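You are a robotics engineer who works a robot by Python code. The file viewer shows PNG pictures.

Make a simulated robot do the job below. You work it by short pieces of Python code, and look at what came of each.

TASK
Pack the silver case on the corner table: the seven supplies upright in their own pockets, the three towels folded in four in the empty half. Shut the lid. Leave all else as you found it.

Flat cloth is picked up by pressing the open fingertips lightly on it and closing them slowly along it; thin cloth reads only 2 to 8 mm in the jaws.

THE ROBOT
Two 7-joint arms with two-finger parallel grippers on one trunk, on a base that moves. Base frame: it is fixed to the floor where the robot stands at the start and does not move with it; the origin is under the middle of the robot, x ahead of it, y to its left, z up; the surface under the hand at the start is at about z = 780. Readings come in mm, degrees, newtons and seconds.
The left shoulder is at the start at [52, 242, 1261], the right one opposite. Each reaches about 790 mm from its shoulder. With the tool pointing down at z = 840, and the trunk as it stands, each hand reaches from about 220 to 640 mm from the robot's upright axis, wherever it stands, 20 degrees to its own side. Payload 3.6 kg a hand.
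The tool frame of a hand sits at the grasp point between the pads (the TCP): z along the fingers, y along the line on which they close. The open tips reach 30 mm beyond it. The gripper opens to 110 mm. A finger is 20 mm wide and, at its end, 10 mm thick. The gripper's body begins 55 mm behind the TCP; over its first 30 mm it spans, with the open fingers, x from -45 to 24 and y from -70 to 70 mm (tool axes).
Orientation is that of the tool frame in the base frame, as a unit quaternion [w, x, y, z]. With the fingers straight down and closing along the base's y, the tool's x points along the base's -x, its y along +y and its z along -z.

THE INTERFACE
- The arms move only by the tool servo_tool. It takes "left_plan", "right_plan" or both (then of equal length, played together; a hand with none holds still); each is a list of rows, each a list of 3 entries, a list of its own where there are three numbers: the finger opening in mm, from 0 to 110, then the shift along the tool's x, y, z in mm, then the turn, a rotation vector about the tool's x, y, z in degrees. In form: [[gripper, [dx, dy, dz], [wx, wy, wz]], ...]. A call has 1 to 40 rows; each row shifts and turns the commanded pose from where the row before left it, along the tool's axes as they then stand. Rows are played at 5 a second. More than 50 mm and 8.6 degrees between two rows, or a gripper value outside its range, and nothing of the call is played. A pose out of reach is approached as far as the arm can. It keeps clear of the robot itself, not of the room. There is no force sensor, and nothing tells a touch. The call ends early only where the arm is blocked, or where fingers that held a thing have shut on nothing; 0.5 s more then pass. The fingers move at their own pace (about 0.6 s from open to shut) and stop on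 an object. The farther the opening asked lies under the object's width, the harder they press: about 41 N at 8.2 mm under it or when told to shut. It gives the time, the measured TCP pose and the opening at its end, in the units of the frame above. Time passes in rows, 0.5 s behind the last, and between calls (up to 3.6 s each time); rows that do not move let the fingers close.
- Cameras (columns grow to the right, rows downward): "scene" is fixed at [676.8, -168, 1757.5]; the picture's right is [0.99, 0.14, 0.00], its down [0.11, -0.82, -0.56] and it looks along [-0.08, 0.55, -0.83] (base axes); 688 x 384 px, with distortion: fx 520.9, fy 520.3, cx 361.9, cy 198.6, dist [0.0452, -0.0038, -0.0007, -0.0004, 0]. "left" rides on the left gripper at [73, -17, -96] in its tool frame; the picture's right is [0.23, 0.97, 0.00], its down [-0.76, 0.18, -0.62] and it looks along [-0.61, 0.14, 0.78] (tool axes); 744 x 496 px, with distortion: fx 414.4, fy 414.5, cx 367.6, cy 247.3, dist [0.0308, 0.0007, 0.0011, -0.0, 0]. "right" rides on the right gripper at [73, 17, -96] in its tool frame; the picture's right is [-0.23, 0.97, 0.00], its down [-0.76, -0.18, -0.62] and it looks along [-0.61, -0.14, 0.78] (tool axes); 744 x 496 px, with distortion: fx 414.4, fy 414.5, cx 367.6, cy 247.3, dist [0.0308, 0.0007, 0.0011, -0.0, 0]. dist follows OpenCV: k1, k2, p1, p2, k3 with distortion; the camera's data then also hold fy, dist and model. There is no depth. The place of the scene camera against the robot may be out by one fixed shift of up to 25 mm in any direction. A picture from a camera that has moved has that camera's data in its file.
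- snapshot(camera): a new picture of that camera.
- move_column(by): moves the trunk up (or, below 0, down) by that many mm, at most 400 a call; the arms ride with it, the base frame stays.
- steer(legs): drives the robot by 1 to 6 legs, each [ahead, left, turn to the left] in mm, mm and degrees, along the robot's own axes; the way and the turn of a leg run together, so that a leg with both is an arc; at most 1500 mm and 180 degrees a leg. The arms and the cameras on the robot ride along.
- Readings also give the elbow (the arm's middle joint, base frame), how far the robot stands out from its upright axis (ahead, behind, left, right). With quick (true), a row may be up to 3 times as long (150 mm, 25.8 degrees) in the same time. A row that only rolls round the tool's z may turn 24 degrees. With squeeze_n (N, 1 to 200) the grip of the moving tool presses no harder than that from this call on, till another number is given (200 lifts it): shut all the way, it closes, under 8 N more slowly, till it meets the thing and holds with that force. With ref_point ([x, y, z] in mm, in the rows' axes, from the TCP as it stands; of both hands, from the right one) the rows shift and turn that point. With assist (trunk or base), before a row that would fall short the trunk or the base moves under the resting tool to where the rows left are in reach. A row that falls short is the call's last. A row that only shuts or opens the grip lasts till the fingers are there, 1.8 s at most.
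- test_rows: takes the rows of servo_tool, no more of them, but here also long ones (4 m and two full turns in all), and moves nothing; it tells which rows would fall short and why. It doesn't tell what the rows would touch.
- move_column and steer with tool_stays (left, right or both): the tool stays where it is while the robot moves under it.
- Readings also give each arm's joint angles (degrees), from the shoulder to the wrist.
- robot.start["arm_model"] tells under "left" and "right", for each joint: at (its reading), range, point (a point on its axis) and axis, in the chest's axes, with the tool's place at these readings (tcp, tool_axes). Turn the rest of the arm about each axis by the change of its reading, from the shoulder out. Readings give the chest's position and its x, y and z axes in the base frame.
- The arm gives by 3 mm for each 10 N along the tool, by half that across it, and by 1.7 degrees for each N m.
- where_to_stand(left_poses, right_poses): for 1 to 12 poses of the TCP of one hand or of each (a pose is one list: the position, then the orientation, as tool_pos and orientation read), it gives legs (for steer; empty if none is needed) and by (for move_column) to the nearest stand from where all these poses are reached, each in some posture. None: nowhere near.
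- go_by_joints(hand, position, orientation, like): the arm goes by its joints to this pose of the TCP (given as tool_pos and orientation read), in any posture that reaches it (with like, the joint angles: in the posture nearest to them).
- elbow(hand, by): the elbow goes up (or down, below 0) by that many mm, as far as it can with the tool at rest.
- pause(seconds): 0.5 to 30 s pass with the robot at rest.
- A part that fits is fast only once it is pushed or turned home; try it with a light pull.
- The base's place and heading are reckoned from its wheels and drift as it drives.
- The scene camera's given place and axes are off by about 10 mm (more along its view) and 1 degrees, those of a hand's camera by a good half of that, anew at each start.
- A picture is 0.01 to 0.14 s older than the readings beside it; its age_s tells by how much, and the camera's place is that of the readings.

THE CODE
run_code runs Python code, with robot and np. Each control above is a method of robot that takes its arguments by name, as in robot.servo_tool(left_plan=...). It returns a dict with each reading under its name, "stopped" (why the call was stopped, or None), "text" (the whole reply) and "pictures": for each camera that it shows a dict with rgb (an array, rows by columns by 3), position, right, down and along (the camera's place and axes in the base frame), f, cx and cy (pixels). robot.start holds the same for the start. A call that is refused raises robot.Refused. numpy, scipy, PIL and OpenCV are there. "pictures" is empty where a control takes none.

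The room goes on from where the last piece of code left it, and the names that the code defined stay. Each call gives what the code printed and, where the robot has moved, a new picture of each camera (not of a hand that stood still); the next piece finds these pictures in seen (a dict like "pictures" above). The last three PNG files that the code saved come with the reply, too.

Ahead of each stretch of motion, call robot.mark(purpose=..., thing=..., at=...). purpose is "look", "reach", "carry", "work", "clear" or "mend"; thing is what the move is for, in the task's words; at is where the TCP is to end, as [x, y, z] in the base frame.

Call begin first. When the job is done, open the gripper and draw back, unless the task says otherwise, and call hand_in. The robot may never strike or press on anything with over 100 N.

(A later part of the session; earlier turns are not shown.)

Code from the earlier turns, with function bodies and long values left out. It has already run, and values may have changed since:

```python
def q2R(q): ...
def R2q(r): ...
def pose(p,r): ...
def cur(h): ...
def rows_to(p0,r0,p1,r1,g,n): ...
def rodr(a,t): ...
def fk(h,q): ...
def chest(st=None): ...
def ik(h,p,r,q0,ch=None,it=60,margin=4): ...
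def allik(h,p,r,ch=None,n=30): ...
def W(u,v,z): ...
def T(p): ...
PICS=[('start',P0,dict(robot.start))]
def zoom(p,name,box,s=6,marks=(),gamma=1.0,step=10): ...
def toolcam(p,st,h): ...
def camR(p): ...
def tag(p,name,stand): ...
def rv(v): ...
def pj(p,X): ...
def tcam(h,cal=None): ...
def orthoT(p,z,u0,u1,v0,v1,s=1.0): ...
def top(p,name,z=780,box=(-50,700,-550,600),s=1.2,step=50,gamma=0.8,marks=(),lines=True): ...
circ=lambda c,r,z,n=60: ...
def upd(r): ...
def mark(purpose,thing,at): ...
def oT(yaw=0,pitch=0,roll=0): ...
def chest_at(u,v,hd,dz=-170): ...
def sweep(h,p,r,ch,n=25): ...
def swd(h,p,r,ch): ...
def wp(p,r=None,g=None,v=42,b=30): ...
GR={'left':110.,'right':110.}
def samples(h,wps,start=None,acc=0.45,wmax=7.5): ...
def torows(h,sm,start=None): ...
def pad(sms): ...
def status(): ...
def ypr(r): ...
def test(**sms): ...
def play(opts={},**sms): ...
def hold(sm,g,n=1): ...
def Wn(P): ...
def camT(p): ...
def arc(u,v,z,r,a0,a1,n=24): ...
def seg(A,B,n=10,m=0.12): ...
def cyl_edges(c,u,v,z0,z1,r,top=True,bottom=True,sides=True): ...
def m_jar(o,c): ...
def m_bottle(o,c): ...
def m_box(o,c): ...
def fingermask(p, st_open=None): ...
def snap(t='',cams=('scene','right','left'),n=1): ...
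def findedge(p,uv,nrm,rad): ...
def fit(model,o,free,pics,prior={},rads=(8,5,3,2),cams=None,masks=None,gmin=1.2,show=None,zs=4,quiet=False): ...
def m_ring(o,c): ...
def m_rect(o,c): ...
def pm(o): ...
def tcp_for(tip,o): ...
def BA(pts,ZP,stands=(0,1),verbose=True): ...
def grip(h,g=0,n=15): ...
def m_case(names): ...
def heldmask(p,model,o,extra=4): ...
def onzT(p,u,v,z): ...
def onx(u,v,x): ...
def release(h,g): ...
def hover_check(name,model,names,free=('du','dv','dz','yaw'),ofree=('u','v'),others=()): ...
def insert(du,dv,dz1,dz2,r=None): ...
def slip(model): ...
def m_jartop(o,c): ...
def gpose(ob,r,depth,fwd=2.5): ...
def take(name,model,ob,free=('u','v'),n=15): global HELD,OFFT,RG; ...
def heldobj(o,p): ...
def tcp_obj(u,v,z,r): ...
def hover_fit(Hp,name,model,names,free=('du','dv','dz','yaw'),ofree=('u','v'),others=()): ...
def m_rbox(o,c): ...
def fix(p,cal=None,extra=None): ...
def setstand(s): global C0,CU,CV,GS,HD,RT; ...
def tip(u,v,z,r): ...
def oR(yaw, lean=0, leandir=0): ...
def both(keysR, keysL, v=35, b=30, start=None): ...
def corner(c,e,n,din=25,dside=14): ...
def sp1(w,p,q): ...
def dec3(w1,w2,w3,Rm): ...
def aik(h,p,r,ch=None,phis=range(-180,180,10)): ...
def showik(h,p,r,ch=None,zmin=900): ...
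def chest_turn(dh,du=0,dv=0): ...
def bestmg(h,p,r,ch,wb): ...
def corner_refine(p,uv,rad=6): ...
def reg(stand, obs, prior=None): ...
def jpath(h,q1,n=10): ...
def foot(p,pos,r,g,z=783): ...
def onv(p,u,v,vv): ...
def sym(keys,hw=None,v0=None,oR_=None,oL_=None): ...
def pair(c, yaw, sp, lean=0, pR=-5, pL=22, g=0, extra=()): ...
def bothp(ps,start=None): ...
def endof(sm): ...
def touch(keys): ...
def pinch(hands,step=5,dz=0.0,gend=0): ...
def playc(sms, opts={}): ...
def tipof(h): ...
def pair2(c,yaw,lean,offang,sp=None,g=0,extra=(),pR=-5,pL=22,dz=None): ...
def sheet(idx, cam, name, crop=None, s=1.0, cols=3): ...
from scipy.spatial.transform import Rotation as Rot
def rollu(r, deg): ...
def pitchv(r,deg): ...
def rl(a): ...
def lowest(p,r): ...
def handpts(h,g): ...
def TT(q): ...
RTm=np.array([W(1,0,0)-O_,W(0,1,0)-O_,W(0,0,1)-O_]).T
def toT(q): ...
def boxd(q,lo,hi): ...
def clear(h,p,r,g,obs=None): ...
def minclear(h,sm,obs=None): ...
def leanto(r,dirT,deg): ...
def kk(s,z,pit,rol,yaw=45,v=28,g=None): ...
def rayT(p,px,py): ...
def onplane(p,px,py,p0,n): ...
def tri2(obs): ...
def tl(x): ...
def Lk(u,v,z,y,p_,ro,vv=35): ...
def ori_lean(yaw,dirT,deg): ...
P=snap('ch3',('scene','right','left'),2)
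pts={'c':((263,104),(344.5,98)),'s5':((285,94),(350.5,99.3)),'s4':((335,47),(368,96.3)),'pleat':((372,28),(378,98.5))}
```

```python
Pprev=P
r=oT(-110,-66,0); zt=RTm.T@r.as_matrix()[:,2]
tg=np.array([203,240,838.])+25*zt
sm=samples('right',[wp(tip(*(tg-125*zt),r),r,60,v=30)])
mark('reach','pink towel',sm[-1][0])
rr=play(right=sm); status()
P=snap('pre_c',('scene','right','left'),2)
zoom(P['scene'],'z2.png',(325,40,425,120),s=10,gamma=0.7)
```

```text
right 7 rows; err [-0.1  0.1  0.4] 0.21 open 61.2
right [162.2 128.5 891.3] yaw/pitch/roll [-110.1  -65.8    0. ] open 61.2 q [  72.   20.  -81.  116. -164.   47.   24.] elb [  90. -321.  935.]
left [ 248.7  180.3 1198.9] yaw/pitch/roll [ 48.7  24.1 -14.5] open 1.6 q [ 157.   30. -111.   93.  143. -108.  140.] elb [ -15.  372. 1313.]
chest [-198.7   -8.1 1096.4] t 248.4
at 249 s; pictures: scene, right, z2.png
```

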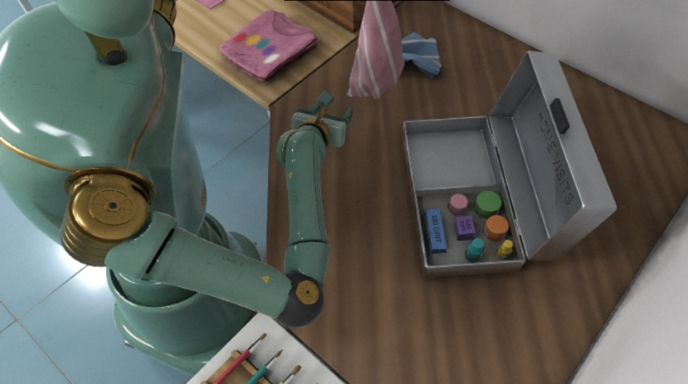

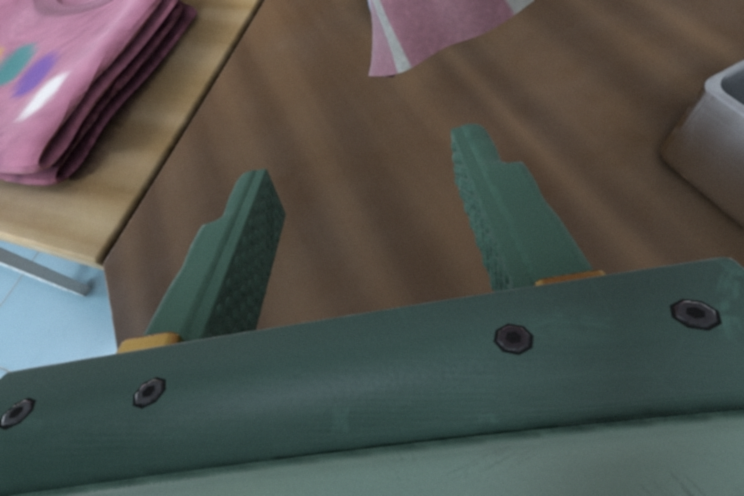

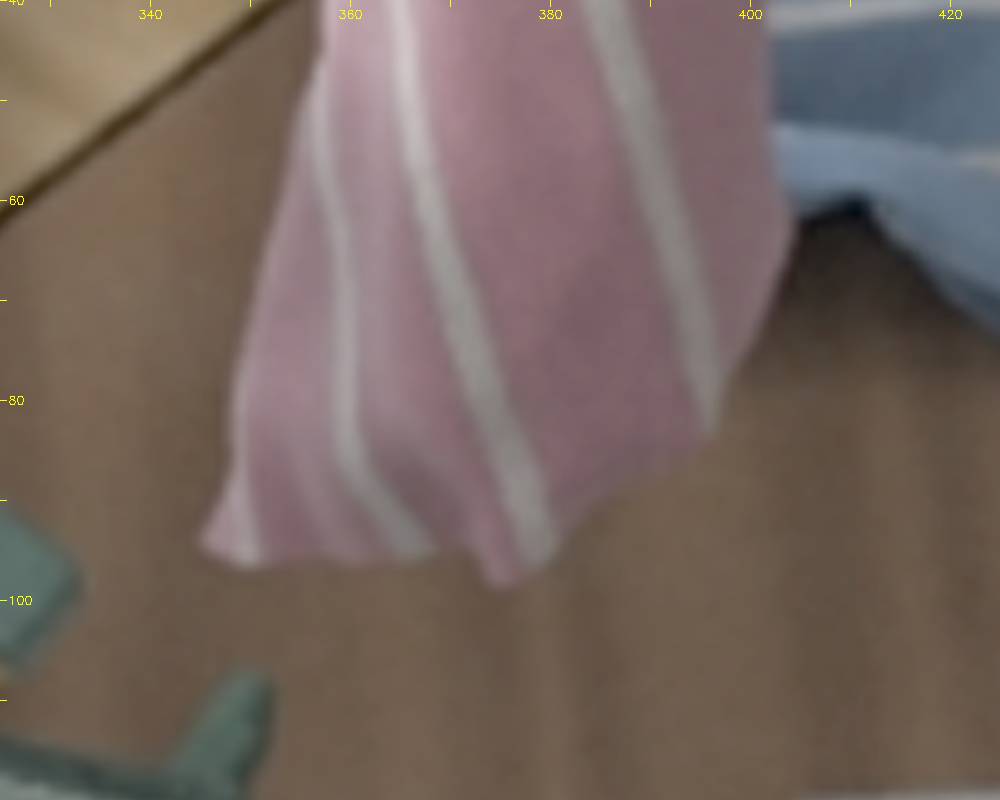

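```python
for k,(a,b) in {'c':((370,76),(345,94.5)),'s5':((404,71),(350,96.5)),'s4':((523,7),(366.5,95.5))}.items():
    x,e=tri2([(P['right'],*a),(P['scene'],*b)]); print(k,np.round(x),e,np.linalg.norm(x-[262,185,1172]).round())
for a,b in [((370,76),(263,104)),((404,71),(285,94)),((523,7),(335,47))]:
    print(tri2([(P['right'],*a),(Pprev['right'],*b)]))
```

```text
c [193. 188. 886.] [0.3, 0.3] 295.0
s5 [203. 181. 886.] [0.6, 0.6] 292.0
s4 [240. 167. 901.] [0.1, 0.1] 273.0
(array([189.9, 175.1, 891.9]), [3.8, 3.8])
(array([210.4, 196.5, 867.7]), [3.4, 3.4])
(array([253.6, 182.5, 884.7]), [0.9, 0.9])
at 249 s; pictures: none, as the robot has not moved
```

```python
def ori_zx(zT,xT):
    z=np.array(zT,float);z/=np.linalg.norm(z);x=np.array(xT,float);x-=z*(x@z);x/=np.linalg.norm(x)
    return Rot.from_matrix(RTm@np.array([x,np.cross(z,x),z]).T)
dg=np.array([.55,-.27,.79]); zt=np.array([.24,.9,-.36]); zt/=np.linalg.norm(zt)
r=ori_zx(zt,dg); cc=np.array([193,188,886.])
tcp=cc+19*dg-8*zt
sm=samples('right',[wp(W(*(tcp-42*zt)),r,76,v=25),wp(W(*tcp),r,76,v=18)])
a_=test(right=sm)
if 'every row' in a_['text']:
    mark('reach','pink towel',sm[-1][0])
    rr=play(right=sm); status()
    P=snap('at_c',('scene','right','left'),1)
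    zoom(P['scene'],'z2.png',(315,40,415,130),s=10,gamma=0.7)
```

```text
10 rows; test: every row is in reach
right 10 rows; err [ 0.6 -0.4  0.3] 0.21 open 76.0
right [202.1 175.3 904.2] yaw/pitch/roll [-122.2  -63.1  -37.8] open 76.0 q [  66.   10.  -70.  100. -144.   43.   37.] elb [  83. -269.  910.]
left [ 248.7  180.2 1199. ] yaw/pitch/roll [ 48.7  24.  -14.6] open 1.6 q [ 157.   30. -111.   93.  143. -108.  140.] elb [ -15.  372. 1313.]
chest [-198.6   -8.3 1096.3] t 251.3
at 251 s; pictures: scene, right, z2.png
```

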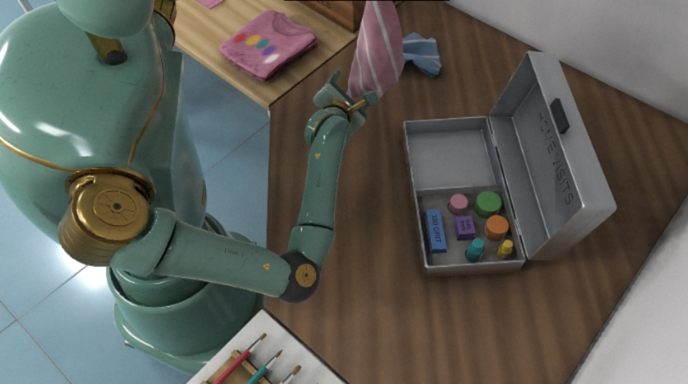

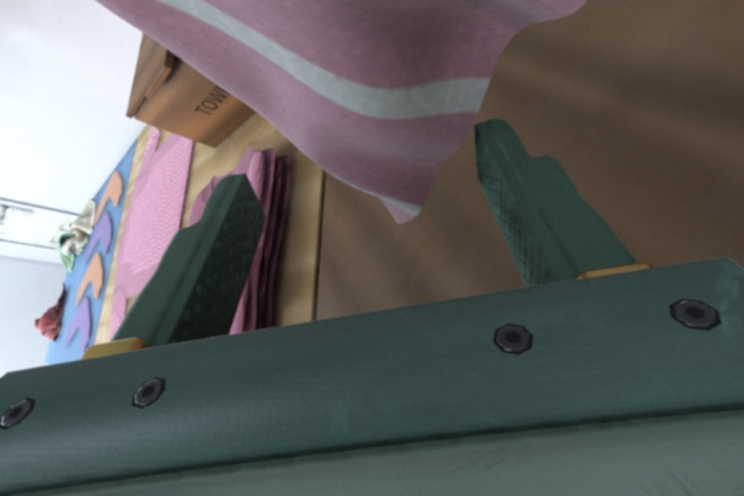

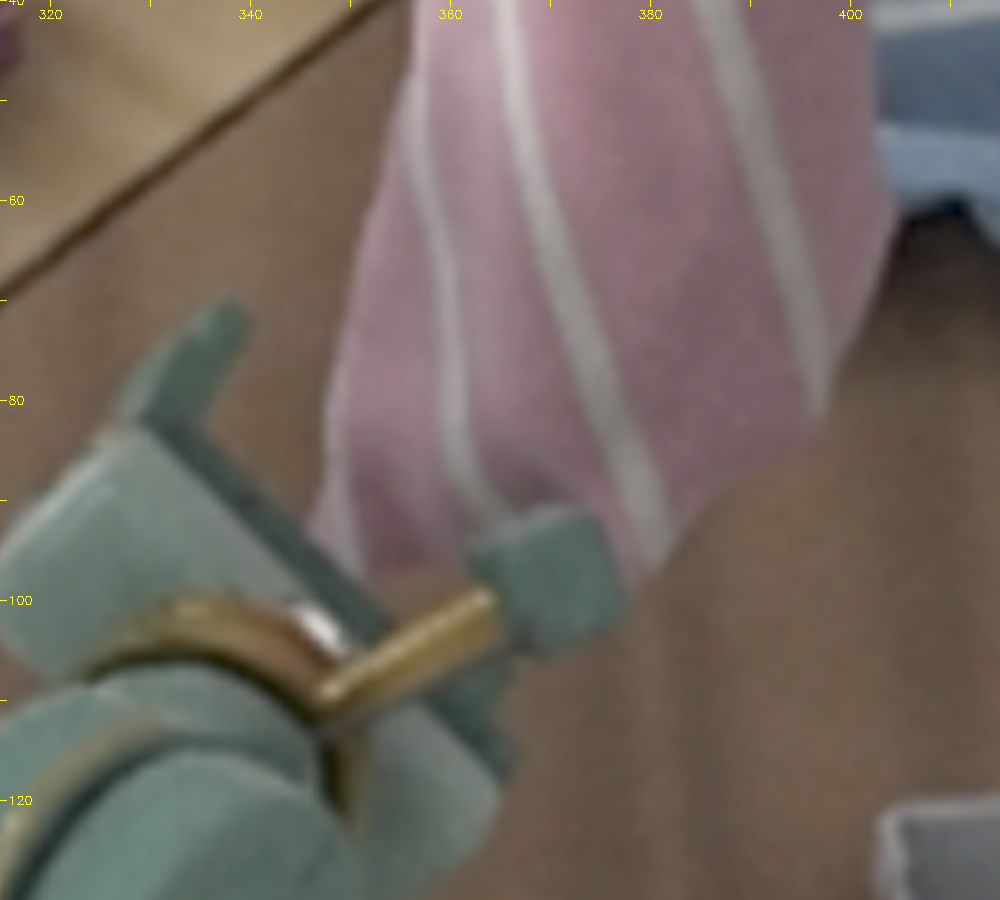

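```python
Pa=P; Pb=PICS[-2][1] if 'scene' in PICS[-2][1] else PICS[-2][2]; print(PICS[-2][0])
pr,rr_=cur('right'); Mr=RTm.T@rr_.as_matrix(); prT=toT(pr)[0]
for k,(a,b,s_) in {'c':((401,224),(370,76),(345,95)),'s5':((418,212),(404,71),(350.5,97.5)),'s4':((485,95),(523,7),(366.5,95.5))}.items():
    x,e=tri2([(Pa['right'],*a),(Pb['right'],*b)]); x2,e2=tri2([(Pa['right'],*a),(Pa['scene'],*s_)])
    print(k,np.round(x),e,np.round(x2),e2,'tool',np.round(Mr.T@(x-prT)),np.linalg.norm(x-[262,185,1172]).round())
zoom(P['right'],'z1.png',(260,40,540,260),s=5,gamma=0.8,step=20)
```

```text
pre_c
c [197. 202. 869.] [2.8, 2.8] [193. 213. 856.] [0.7, 0.7] tool [-25.   7.  35.] 310.0
s5 [208. 190. 876.] [1.8, 1.8] [205. 197. 866.] [0.6, 0.6] tool [-15.  15.  25.] 301.0
s4 [249. 177. 890.] [0.6, 0.6] [238. 108. 959.] [3.2, 3.2] tool [23. 39. 18.] 282.0
at 251 s; pictures: z1.png
```

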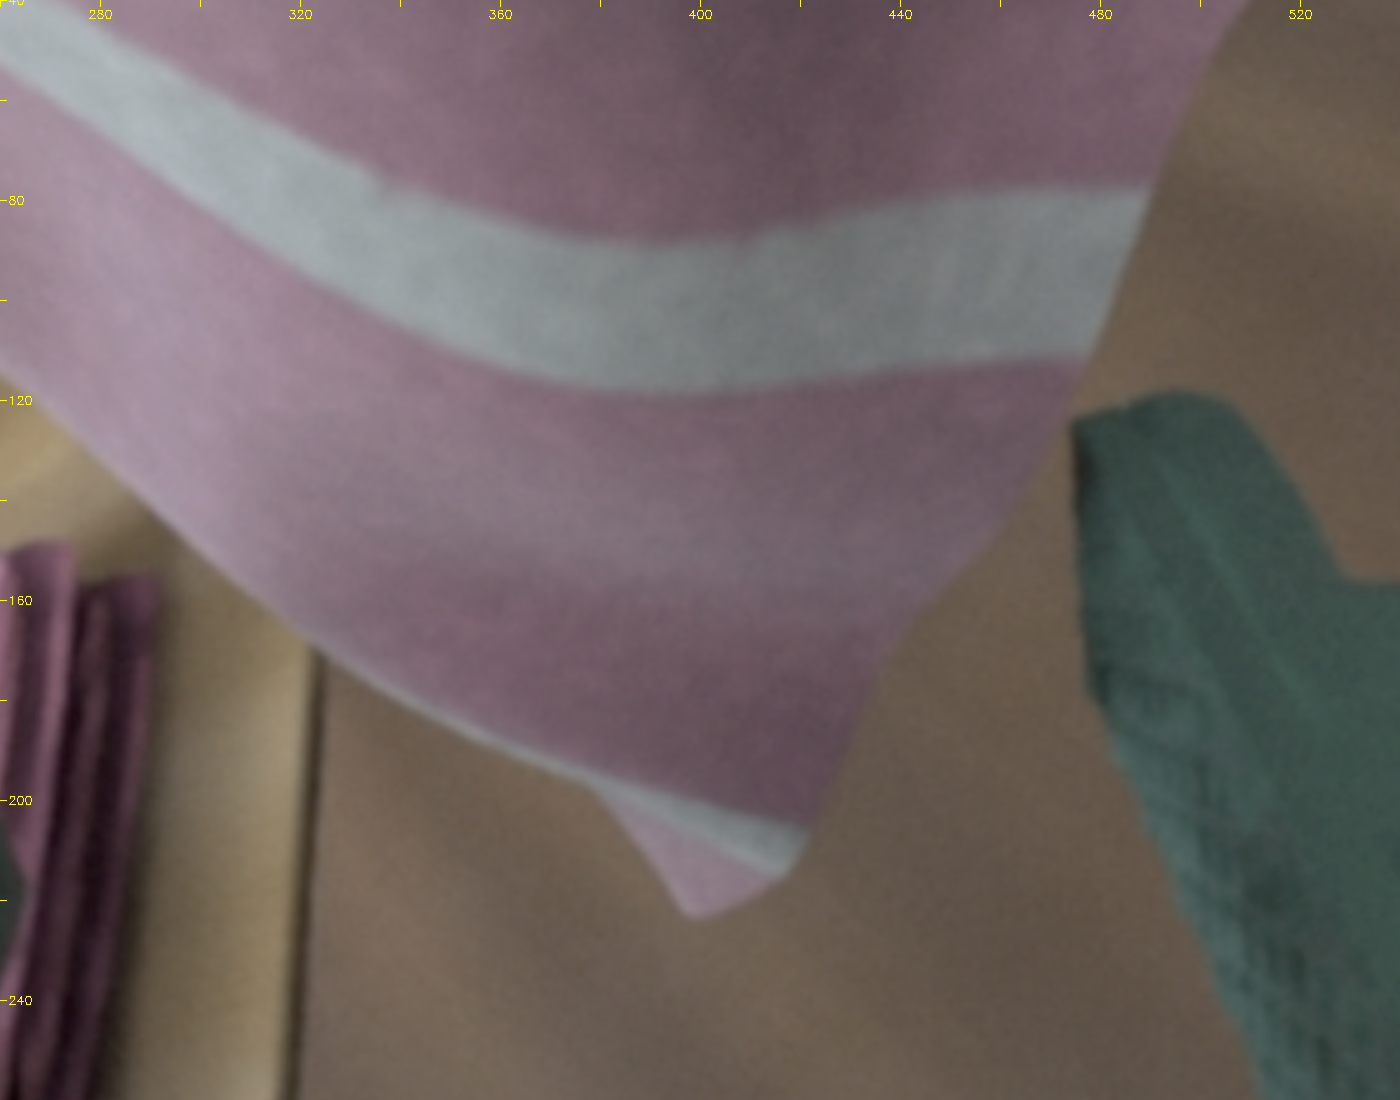

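```python
p2=pr+rr_.apply([-19,11,30])
sm=samples('right',[wp(p2,rr_,66,v=15)])
a_=test(right=sm)
if 'every row' in a_['text']:
    mark('reach','pink towel',p2)
    rr=play(right=sm); status()
    P=snap('at_c2',('scene','right'),1)
```

```text
4 rows; test: every row is in reach
right 4 rows; err [-0.1 -0.   0.4] 0.21 open 65.1
right [203.3 195.9 873.7] yaw/pitch/roll [-122.1  -63.2  -37.6] open 65.1 q [  64.    7.  -71.   94. -144.   39.   35.] elb [  75. -249.  897.]
left [ 248.7  180.4 1198.9] yaw/pitch/roll [ 48.7  24.1 -14.5] open 1.6 q [ 157.   30. -111.   93.  143. -108.  140.] elb [ -15.  372. 1313.]
chest [-198.6   -8.1 1096.3] t 252.7
at 253 s; pictures: scene, right
```

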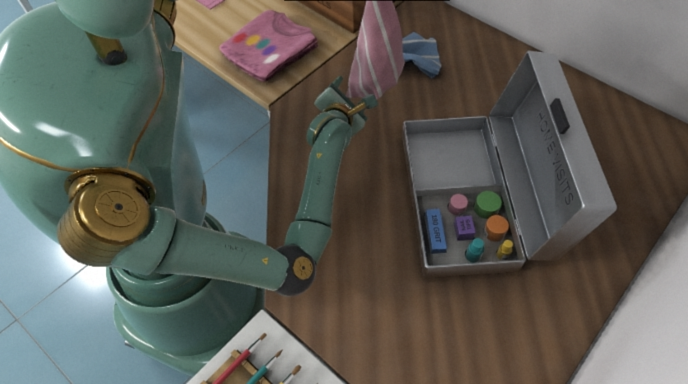

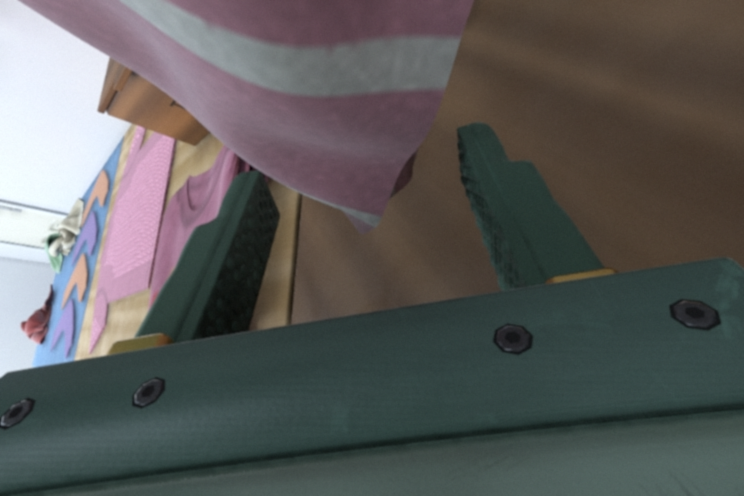

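```python
pr,rr_=cur('right'); Mr=RTm.T@rr_.as_matrix(); prT=toT(pr)[0]
for k,(a,b) in {'c':((366,233),(399,224)),'s5':((378,220),(418,212)),'s4lo':((445,90),(478,111)),'s4hi':((459,37),(491,77))}.items():
    x,e=tri2([(P['right'],*a),(Pa['right'],*b)])
    print(k,np.round(x),e,'tool',np.round(Mr.T@(x-prT)))
for q in [(0,0,0),(10,0,30),(-10,0,30),(10,0,0),(-10,0,0),(10,0,-20)]: print(q,np.round(pj(P['right'],pr+rr_.apply(q))))
zoom(P['right'],'z1.png',(240,60,520,280),s=5,gamma=0.7,step=20)
```

```text
c [191. 220. 850.] [0.4, 0.4] tool [-23.  -4.  27.]
s5 [208. 188. 875.] [0.5, 0.5] tool [ 4.  6. -6.]
s4lo [244. 173. 892.] [0.5, 0.5] tool [ 39.  26. -17.]
s4hi [252. 171. 897.] [0.5, 0.5] tool [ 48.  29. -19.]
(0, 0, 0) [[367. 242.]]
(10, 0, 30) [[360. 164.]]
(-10, 0, 30) [[373. 213.]]
(10, 0, 0) [[359. 215.]]
(-10, 0, 0) [[374. 267.]]
(10, 0, -20) [[357. 261.]]
at 253 s; pictures: z1.png
```

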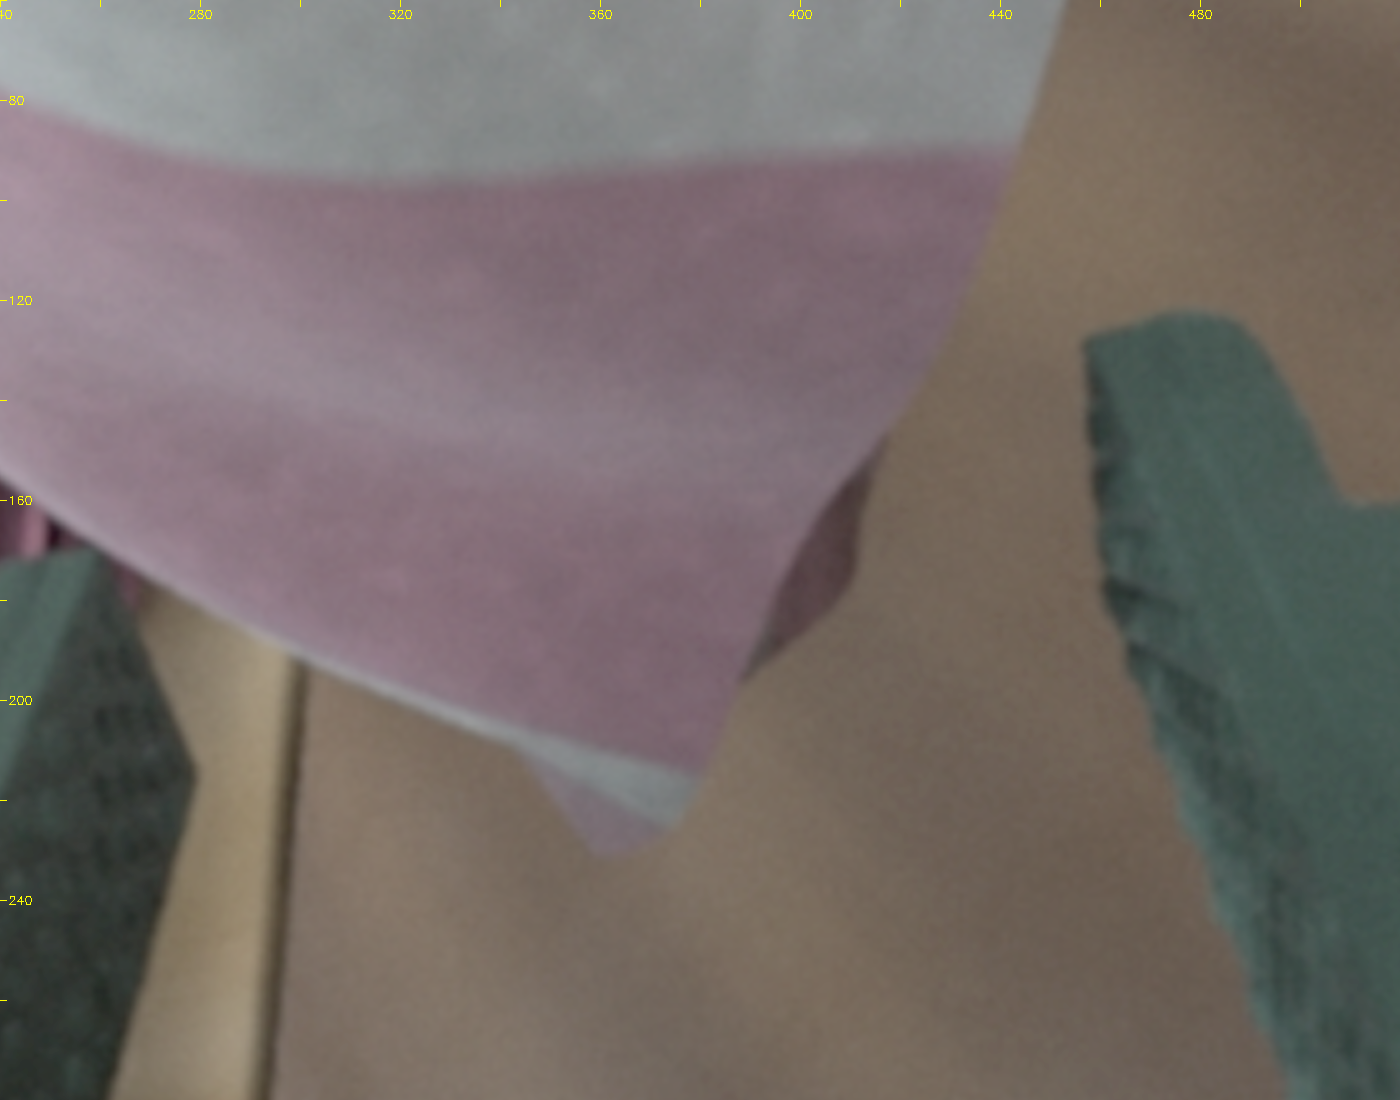

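```python
p2=pr+rr_.apply([9,2,0])
mark('reach','pink towel',p2)
rr=play(right=[(p2,rr_,50.),(p2,rr_,32.),(p2,rr_,15.),(p2,rr_,0.),(p2,rr_,0.)]); GR['right']=0; status()
P=snap('grip_P',('scene','right'),1)
```

```text
right 5 rows; err [-0.1  0.4  0.1] 0.25 open 2.0
right [210.8 196.3 878.9] yaw/pitch/roll [-122.2  -62.9  -37.7] open 2.0 q [  65.    6.  -71.   92. -142.   39.   34.] elb [  79. -248.  903.]
left [ 248.7  180.4 1198.9] yaw/pitch/roll [ 48.7  24.1 -14.5] open 1.6 q [ 157.   30. -111.   93.  143. -108.  140.] elb [ -15.  372. 1313.]
chest [-198.6   -8.2 1096.3] t 259.6
at 260 s; pictures: scene, right
```

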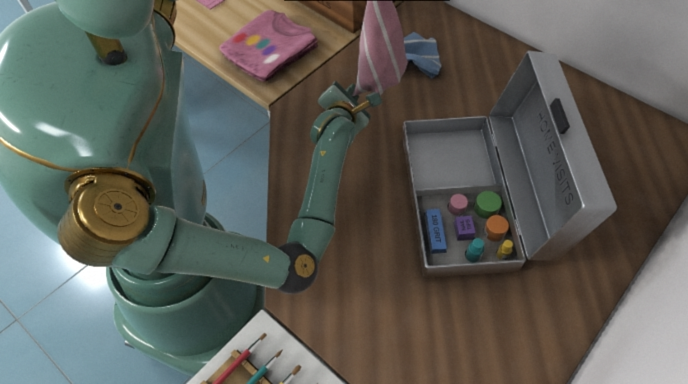

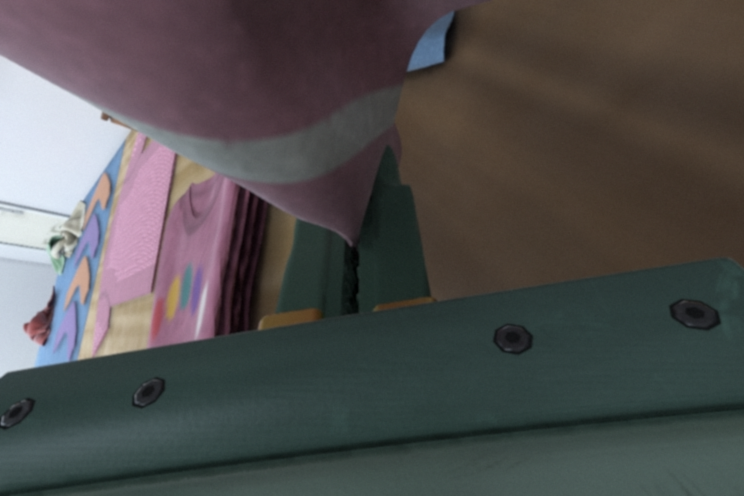

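```python
def gp(h,s_,off): return toT(s_[0]+s_[1].apply(off))[0]
def interp_keys(keys,n):
    # keys: list of (t, pointT, ori); smooth resample
    from scipy.interpolate import PchipInterpolator
    from scipy.spatial.transform import Slerp
    ts=[k[0] for k in keys]; f=PchipInterpolator(ts,np.array([k[1] for k in keys],float)); sl=Slerp(ts,Rot.concatenate([k[2] for k in keys]))
    x=np.arange(1,n+1)/n; x=0.75*x+0.25*(0.5-0.5*np.cos(np.pi*x))
    return [(f(t),sl(t)) for t in x]
def mk(keys,n,off,g):
    return [(W(*q)-r.apply(off),r,g) for q,r in interp_keys(keys,n)]
pr,rr_=cur('right'); pl,rl_=cur('left')
offR=np.array([5,0,5.]); offL=np.array([0,0,28.])
qR=gp('r',(pr,rr_),offR); qL=gp('l',(pl,rl_),offL); print(qR,qL,np.linalg.norm(qR-qL))
n=22
smR=mk([(0,qR,rr_),(0.45,(222,40,905),oT(-100,-48,-12)),(1,(235,-130,1075),oT(-90,-12,0))],n,offR,0.)
smL=mk([(0,qL,rl_),(0.5,(245,170,1120),leanto(oT(-22,0,0),[-1,.5,0],24)),(1,(235,158,1065),oT(-90,28,5))],n,offL,0.)
print([round(np.linalg.norm(gp('',a,offR)-gp('',b,offL))) for a,b in zip(smR,smL)])
test(right=smR);test(left=smL);None
```

```text
[215.5 201.3 880.6] [ 261.1  184.7 1174.2] 297.51566499334155
[293, 288, 283, 278, 273, 269, 265, 262, 259, 258, 256, 254, 252, 250, 250, 250, 253, 257, 263, 270, 279, 288]
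22 rows; test: every row is in reach
22 rows; test: every row is in reach
at 260 s; pictures: scene
```

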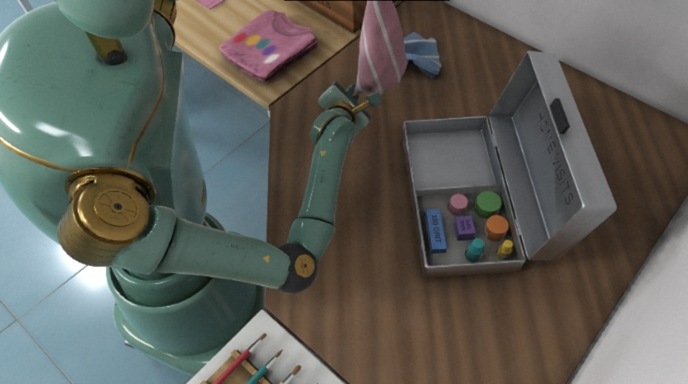

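```python
mark('mend','pink towel',smR[-1][0])
rr=play(right=smR,left=smL); status()
P=snap('spread',('scene','right','left'),1)
P=snap('spread',('scene','right','left'),1)
zoom(P['scene'],'z1.png',(280,0,440,240),s=4,gamma=0.7)
```

```text
right 22 rows; err [-1.3 -1.3 -0.8] 0.44 open 2.0
left 22 rows; err [ 0.4 -0.2  0.3] 0.22 open 1.6
right [ 233.7 -137.2 1078.1] yaw/pitch/roll [-90.  -12.4   0.2] open 2.0 q [129.  38. -93.  96. -98. 109. -63.] elb [  73. -411. 1202.]
left [ 233.2  171.  1089.9] yaw/pitch/roll [-90.2  28.    5.1] open 1.6 q [ 112.   46.  -70.   98.  147. -108.   -2.] elb [  36.  448. 1134.]
chest [-198.5   -8.3 1096. ] t 264.7
at 265 s; pictures: scene, right, left, z1.png
```

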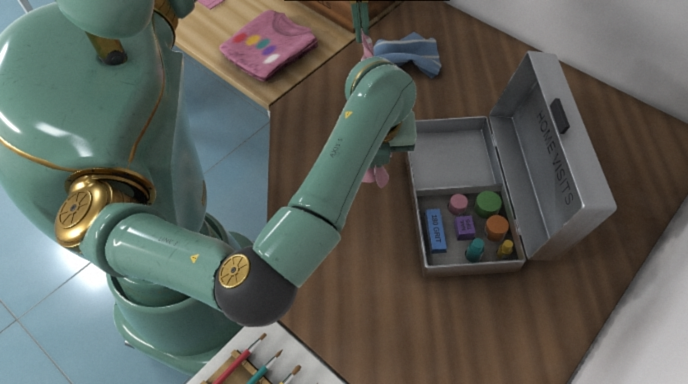

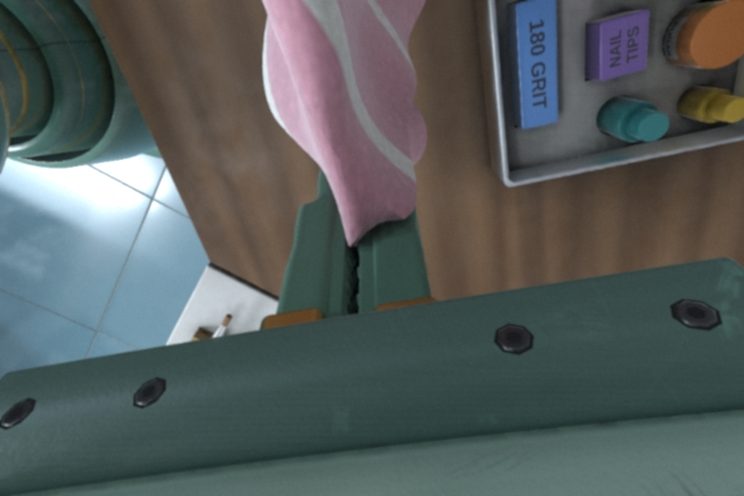

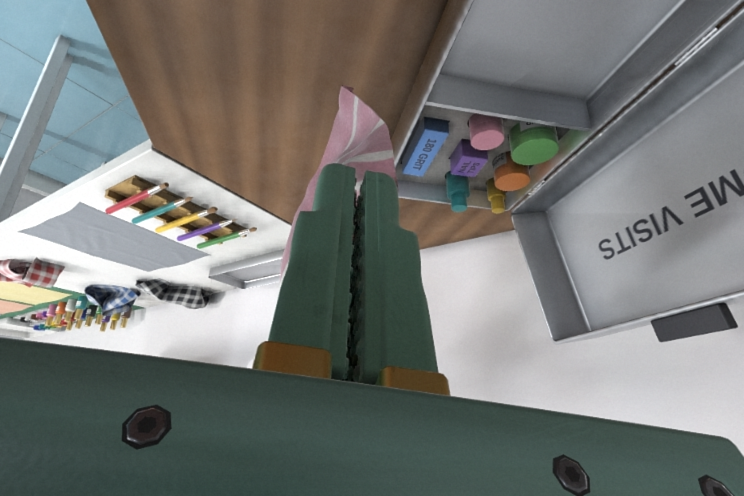

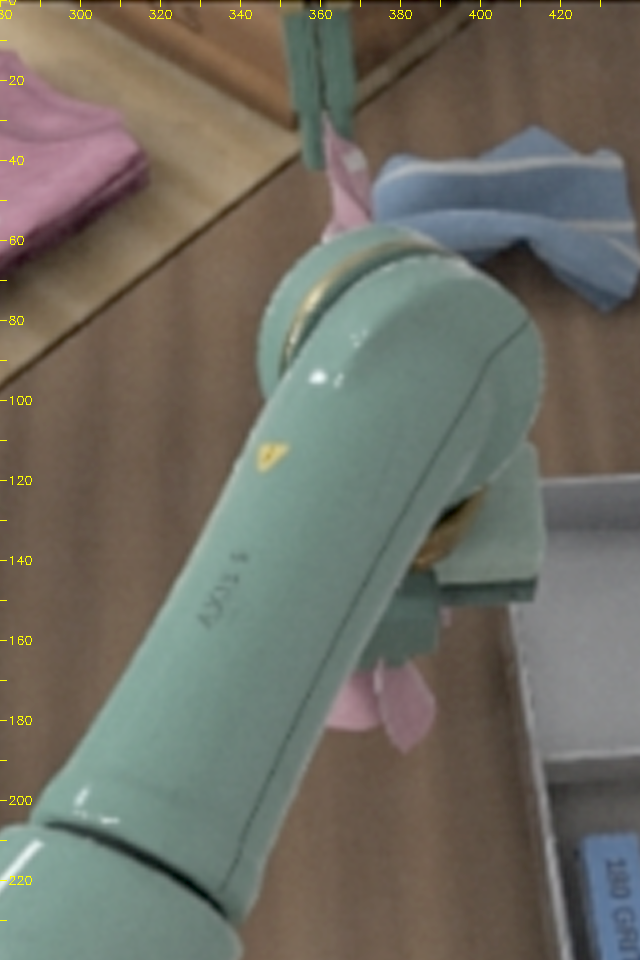

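```python
P=snap('spread',('scene','right','left'),2)
zoom(P['left'],'z2.png',(270,60,450,290),s=5,gamma=0.9,step=20)
zoom(P['scene'],'z1.png',(350,140,410,200),s=10,gamma=0.7)
for lp in [(343,88),(281,275)]:
    for sp in [(381,188),(368,182)]: print(lp,sp,tri2([(P['left'],*lp),(P['scene'],*sp)]))
```

```text
(343, 88) (381, 188) (array([252.4, -37. , 829.8]), [4.6, 4.6])
(343, 88) (368, 182) (array([238.2, -25.6, 840. ]), [8.6, 8.6])
(281, 275) (381, 188) (array([ 223.7, -143.6,  991.7]), [17.7, 17.7])
(281, 275) (368, 182) (array([ 212.8, -131.4,  994.9]), [6.4, 6.4])
at 266 s; pictures: z2.png, z1.png
```

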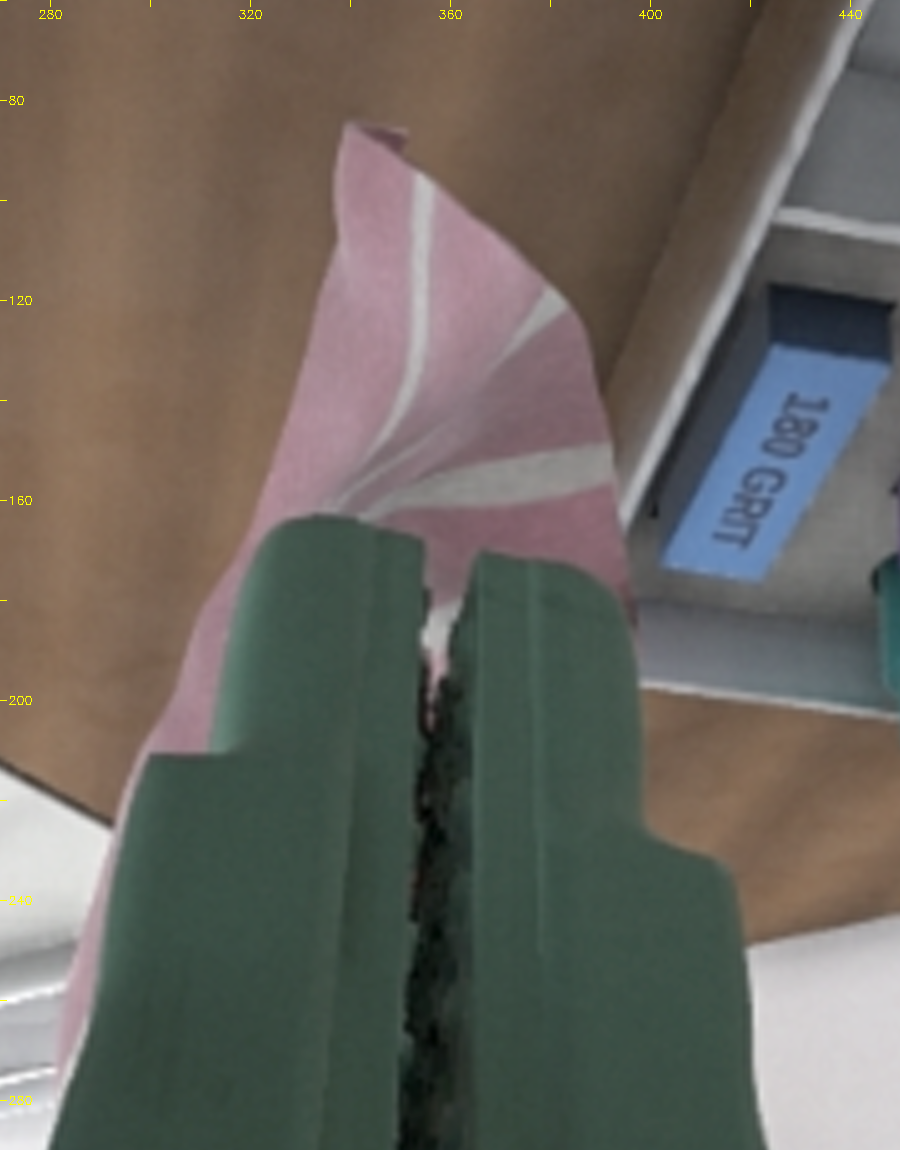

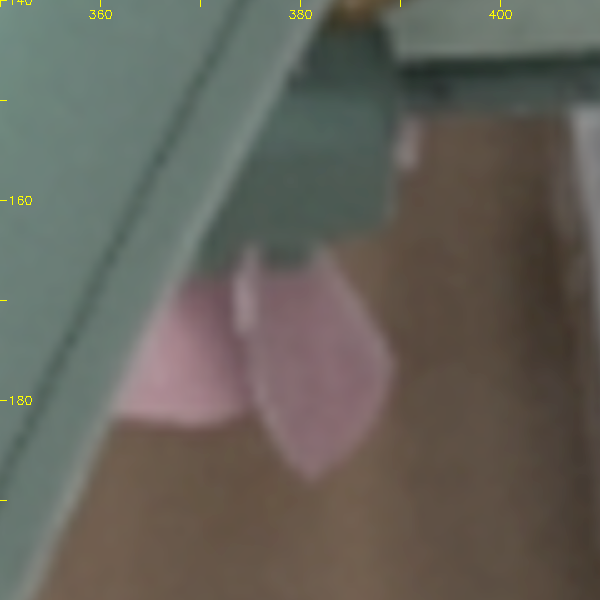

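```python
def onsph(p,px,py,c,R):
    a,d=rayT(p,px,py); w=a-c; b=w@d; D=b*b-(w@w-R*R); 
    return [np.round(a+d*(-b+s*np.sqrt(max(D,0)))) for s in(-1,1)]
print(onsph(P['left'],340,84,np.array([235,158,1065.]),258))
pr,rr_=cur('right'); pl,rl_=cur('left')
qR=gp('r',(pr,rr_),offR); qL=gp('l',(pl,rl_),offL)
def two(keys,v=30):
    # keys: (u,zL,rollL,rollR)
    wR=[];wL=[]
    for u,z,ro in keys:
        rR=oT(-90,-12,ro); rL=oT(-90,28,ro)
        wR.append(wp(W(u,-130,z+12)-rR.apply(offR),rR,0,v=v)); wL.append(wp(W(u,158,z)-rL.apply(offL),rL,0,v=v))
    return samples('right',wR),samples('left',wL)
smR,smL=two([(70,1015,5),(130,975,0),(220,915,0),(300,835,0)])
print(len(smR),len(smL)); test(right=smR);test(left=smL); print(minclear('right',smR),minclear('left',smL))
```

```text
[array([241.,  -0., 861.]), array([ 210.,  361., 1222.])]
17 17
17 rows; test: every row is in reach
17 rows; test: every row is in reach
{'front': (18, 16), 'left': (234, 16), 'back': (163, 16), 'div': (77, 16), 'sup': (23, 16), 'tall': (55, 16), 'lid': (169, 16), 'table': (38, 16)} {'front': (20, 16), 'left': (20, 16), 'back': (177, 16), 'div': (191, 16), 'sup': (200, 16), 'tall': (327, 16), 'lid': (178, 16), 'table': (47, 16)}
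at 266 s; pictures: scene
```

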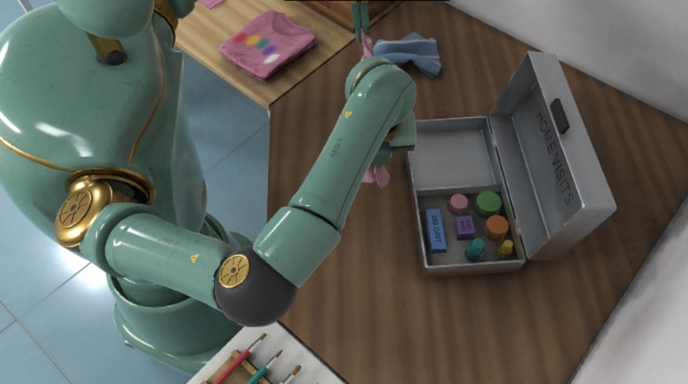

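```python
smR,smL=two([(65,1003,5),(150,962,0),(240,895,0),(296,832,0)])
a_=test(right=smR);b_=test(left=smL)
if 'every row' in a_['text'] and 'every row' in b_['text']:
    mark('mend','pink towel',smR[-1][0])
    rr=play(right=smR,left=smL); status()
    P=snap('tri_laid',('scene','right','left'),2)
    top(P['scene'],'z1.png',z=785,box=(0,340,-200,250),s=2.6,step=50)
```

```text
17 rows; test: every row is in reach
17 rows; test: every row is in reach
right 17 rows; err [ 0.7 -0.6 -1.4] 0.21 open 2.0
left 17 rows; err [-0.  -0.8 -0.8] 0.3 open 1.6
right [ 296.7 -136.5  846.5] yaw/pitch/roll [-89.9 -11.8  -0.1] open 2.0 q [ 104.   34. -100.   86. -106.   83.  -61.] elb [ 109. -389. 1085.]
left [296.  170.3 855.9] yaw/pitch/roll [-90.   28.3   0. ] open 1.6 q [ 84.  39. -72.  83. 124. -91. -26.] elb [  54.  419. 1013.]
chest [-198.2   -8.5 1095.5] t 270.1
at 270 s; pictures: scene, right, left, z1.png
```

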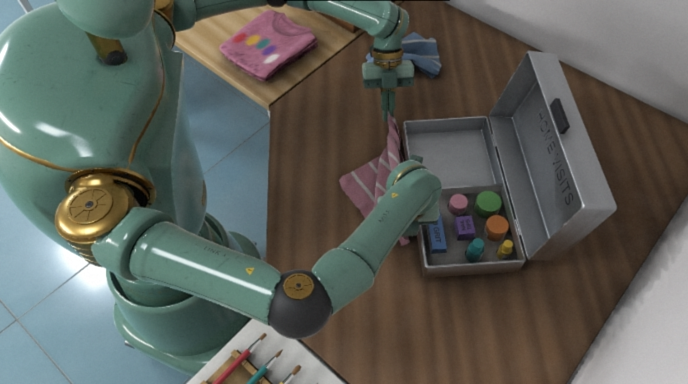

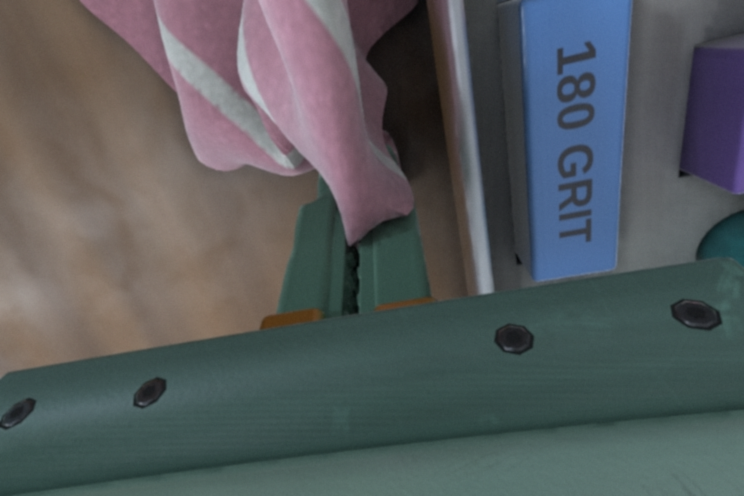

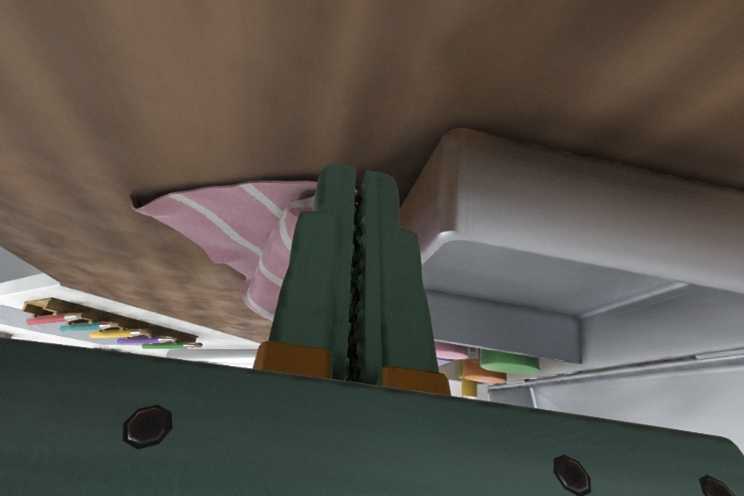

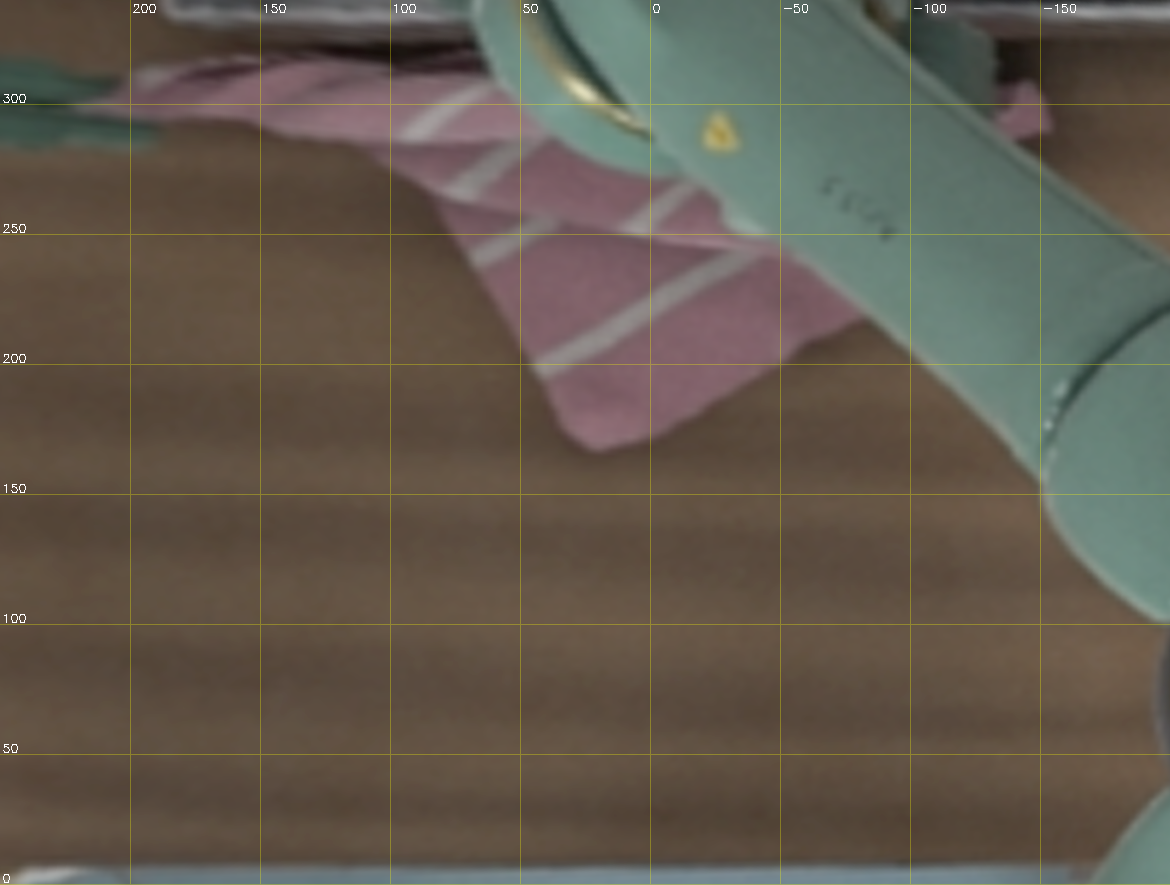

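```python
pr,rr_=cur('right')
rP=oT(-148,0,0)
smR=[(pr,rr_,15.),(pr+np.array([0,0,6.]),rr_,28.)]+samples('right',[wp(tip(285,-135,885,oT(-100,-8,0)),oT(-100,-8,0),32,v=30),wp(tip(215,-30,875,oT(-135,0,0)),oT(-135,0,0),36,v=35),wp(tip(191.5,9.5,822,rP),rP,36,v=25)],start=(pr+np.array([0,0,6.]),rr_,28.))
a_=test(right=smR); print(minclear('right',smR))
if 'every row' in a_['text']:
    mark('reach','pink towel',smR[-1][0])
    rr=play(right=smR); GR['right']=36; status()
    P=snap('pre_d',('scene','right','left'),2)
    top(P['right'],'z1.png',z=784,box=(140,260,-50,80),s=7,step=10)
```

```text
13 rows; test: every row is in reach
{'front': (7, 1), 'left': (142, 12), 'back': (165, 0), 'div': (76, 1), 'sup': (12, 1), 'tall': (54, 0), 'lid': (171, 0), 'table': (34, 0)}
right 13 rows; err [0.2 0.8 1.1] 0.14 open 35.1
right [191.7  10.3 853.1] yaw/pitch/roll [-148.1   -0.    -0.1] open 35.1 q [ 105.   11. -100.   95. -119.   96.   25.] elb [ 141. -272. 1092.]
left [295.6 170.5 856.3] yaw/pitch/roll [-90.   28.1   0.1] open 1.6 q [ 84.  39. -72.  83. 124. -91. -26.] elb [  53.  419. 1014.]
chest [-198.7   -8.6 1096. ] t 273.5
at 274 s; pictures: scene, right, z1.png
```

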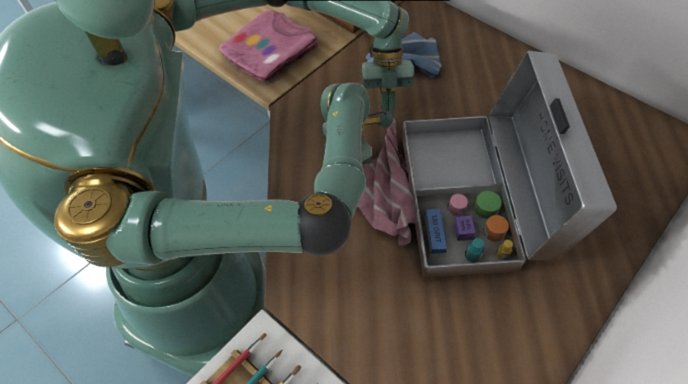

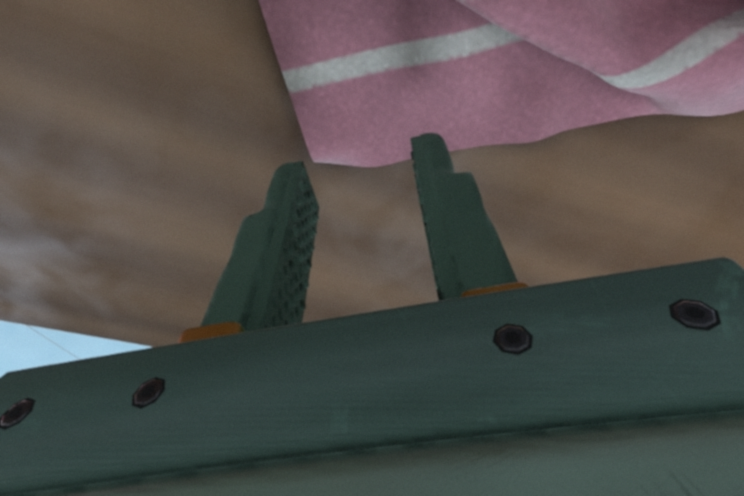

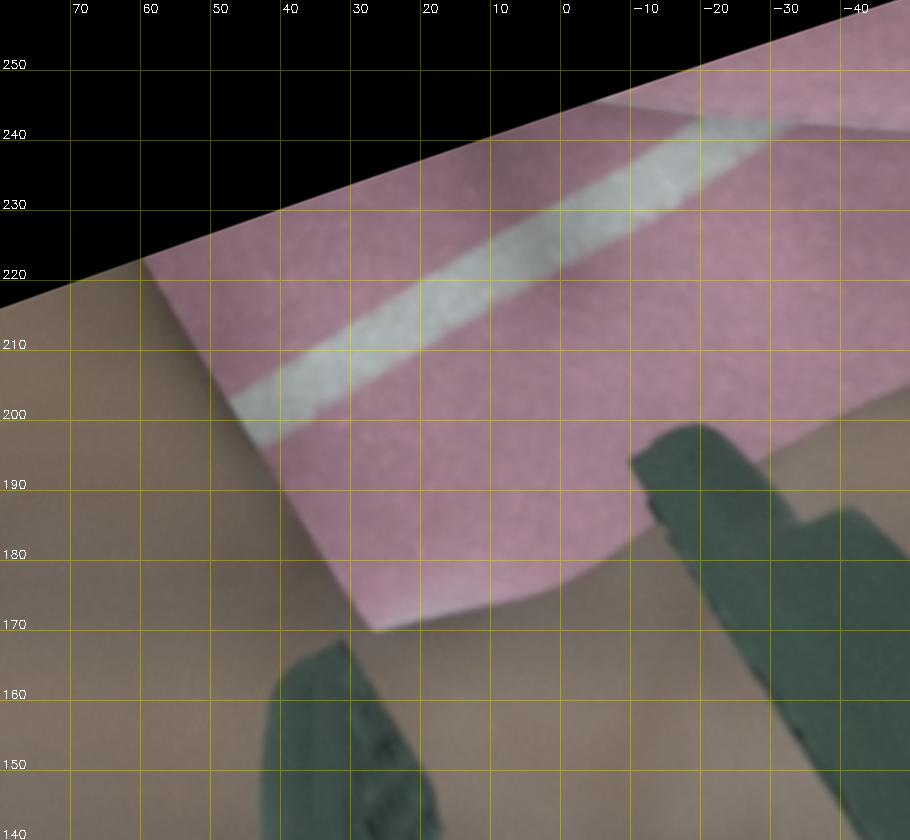

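```python
mark('reach','pink towel',tip(189.5,7,781,rP))
touch({'right':((189.5,7,780.8),rP,36)})
status()
pinch(['right']); status()
P=snap('pinch_d',('scene','right'),1)
```

```text
right 6 rows; err [-0.1 -0.4  1.5] 0.18 open 35.1
right [189.4   6.6 812.3] yaw/pitch/roll [-148.1   -0.1   -0.1] open 35.1 q [ 101.   11. -102.   94. -122.   92.   26.] elb [ 140. -271. 1068.]
left [295.4 170.5 856.8] yaw/pitch/roll [-90.   28.1   0.1] open 1.6 q [ 84.  39. -72.  83. 124. -91. -26.] elb [  53.  419. 1014.]
chest [-199.    -8.8 1096.1] t 274.9
{'right': (2.3, array([189.8,   7.2, 812.8]))}
right [189.8   7.2 812.8] yaw/pitch/roll [-148.2   -0.2    0.4] open 2.3 q [ 101.   11. -102.   94. -122.   92.   27.] elb [ 140. -270. 1069.]
left [295.3 170.8 856.6] yaw/pitch/roll [-90.   28.3   0. ] open 1.6 q [ 84.  39. -72.  83. 124. -91. -26.] elb [  53.  419. 1014.]
chest [-199.    -8.5 1096. ] t 278.2
at 278 s; pictures: scene, right
```

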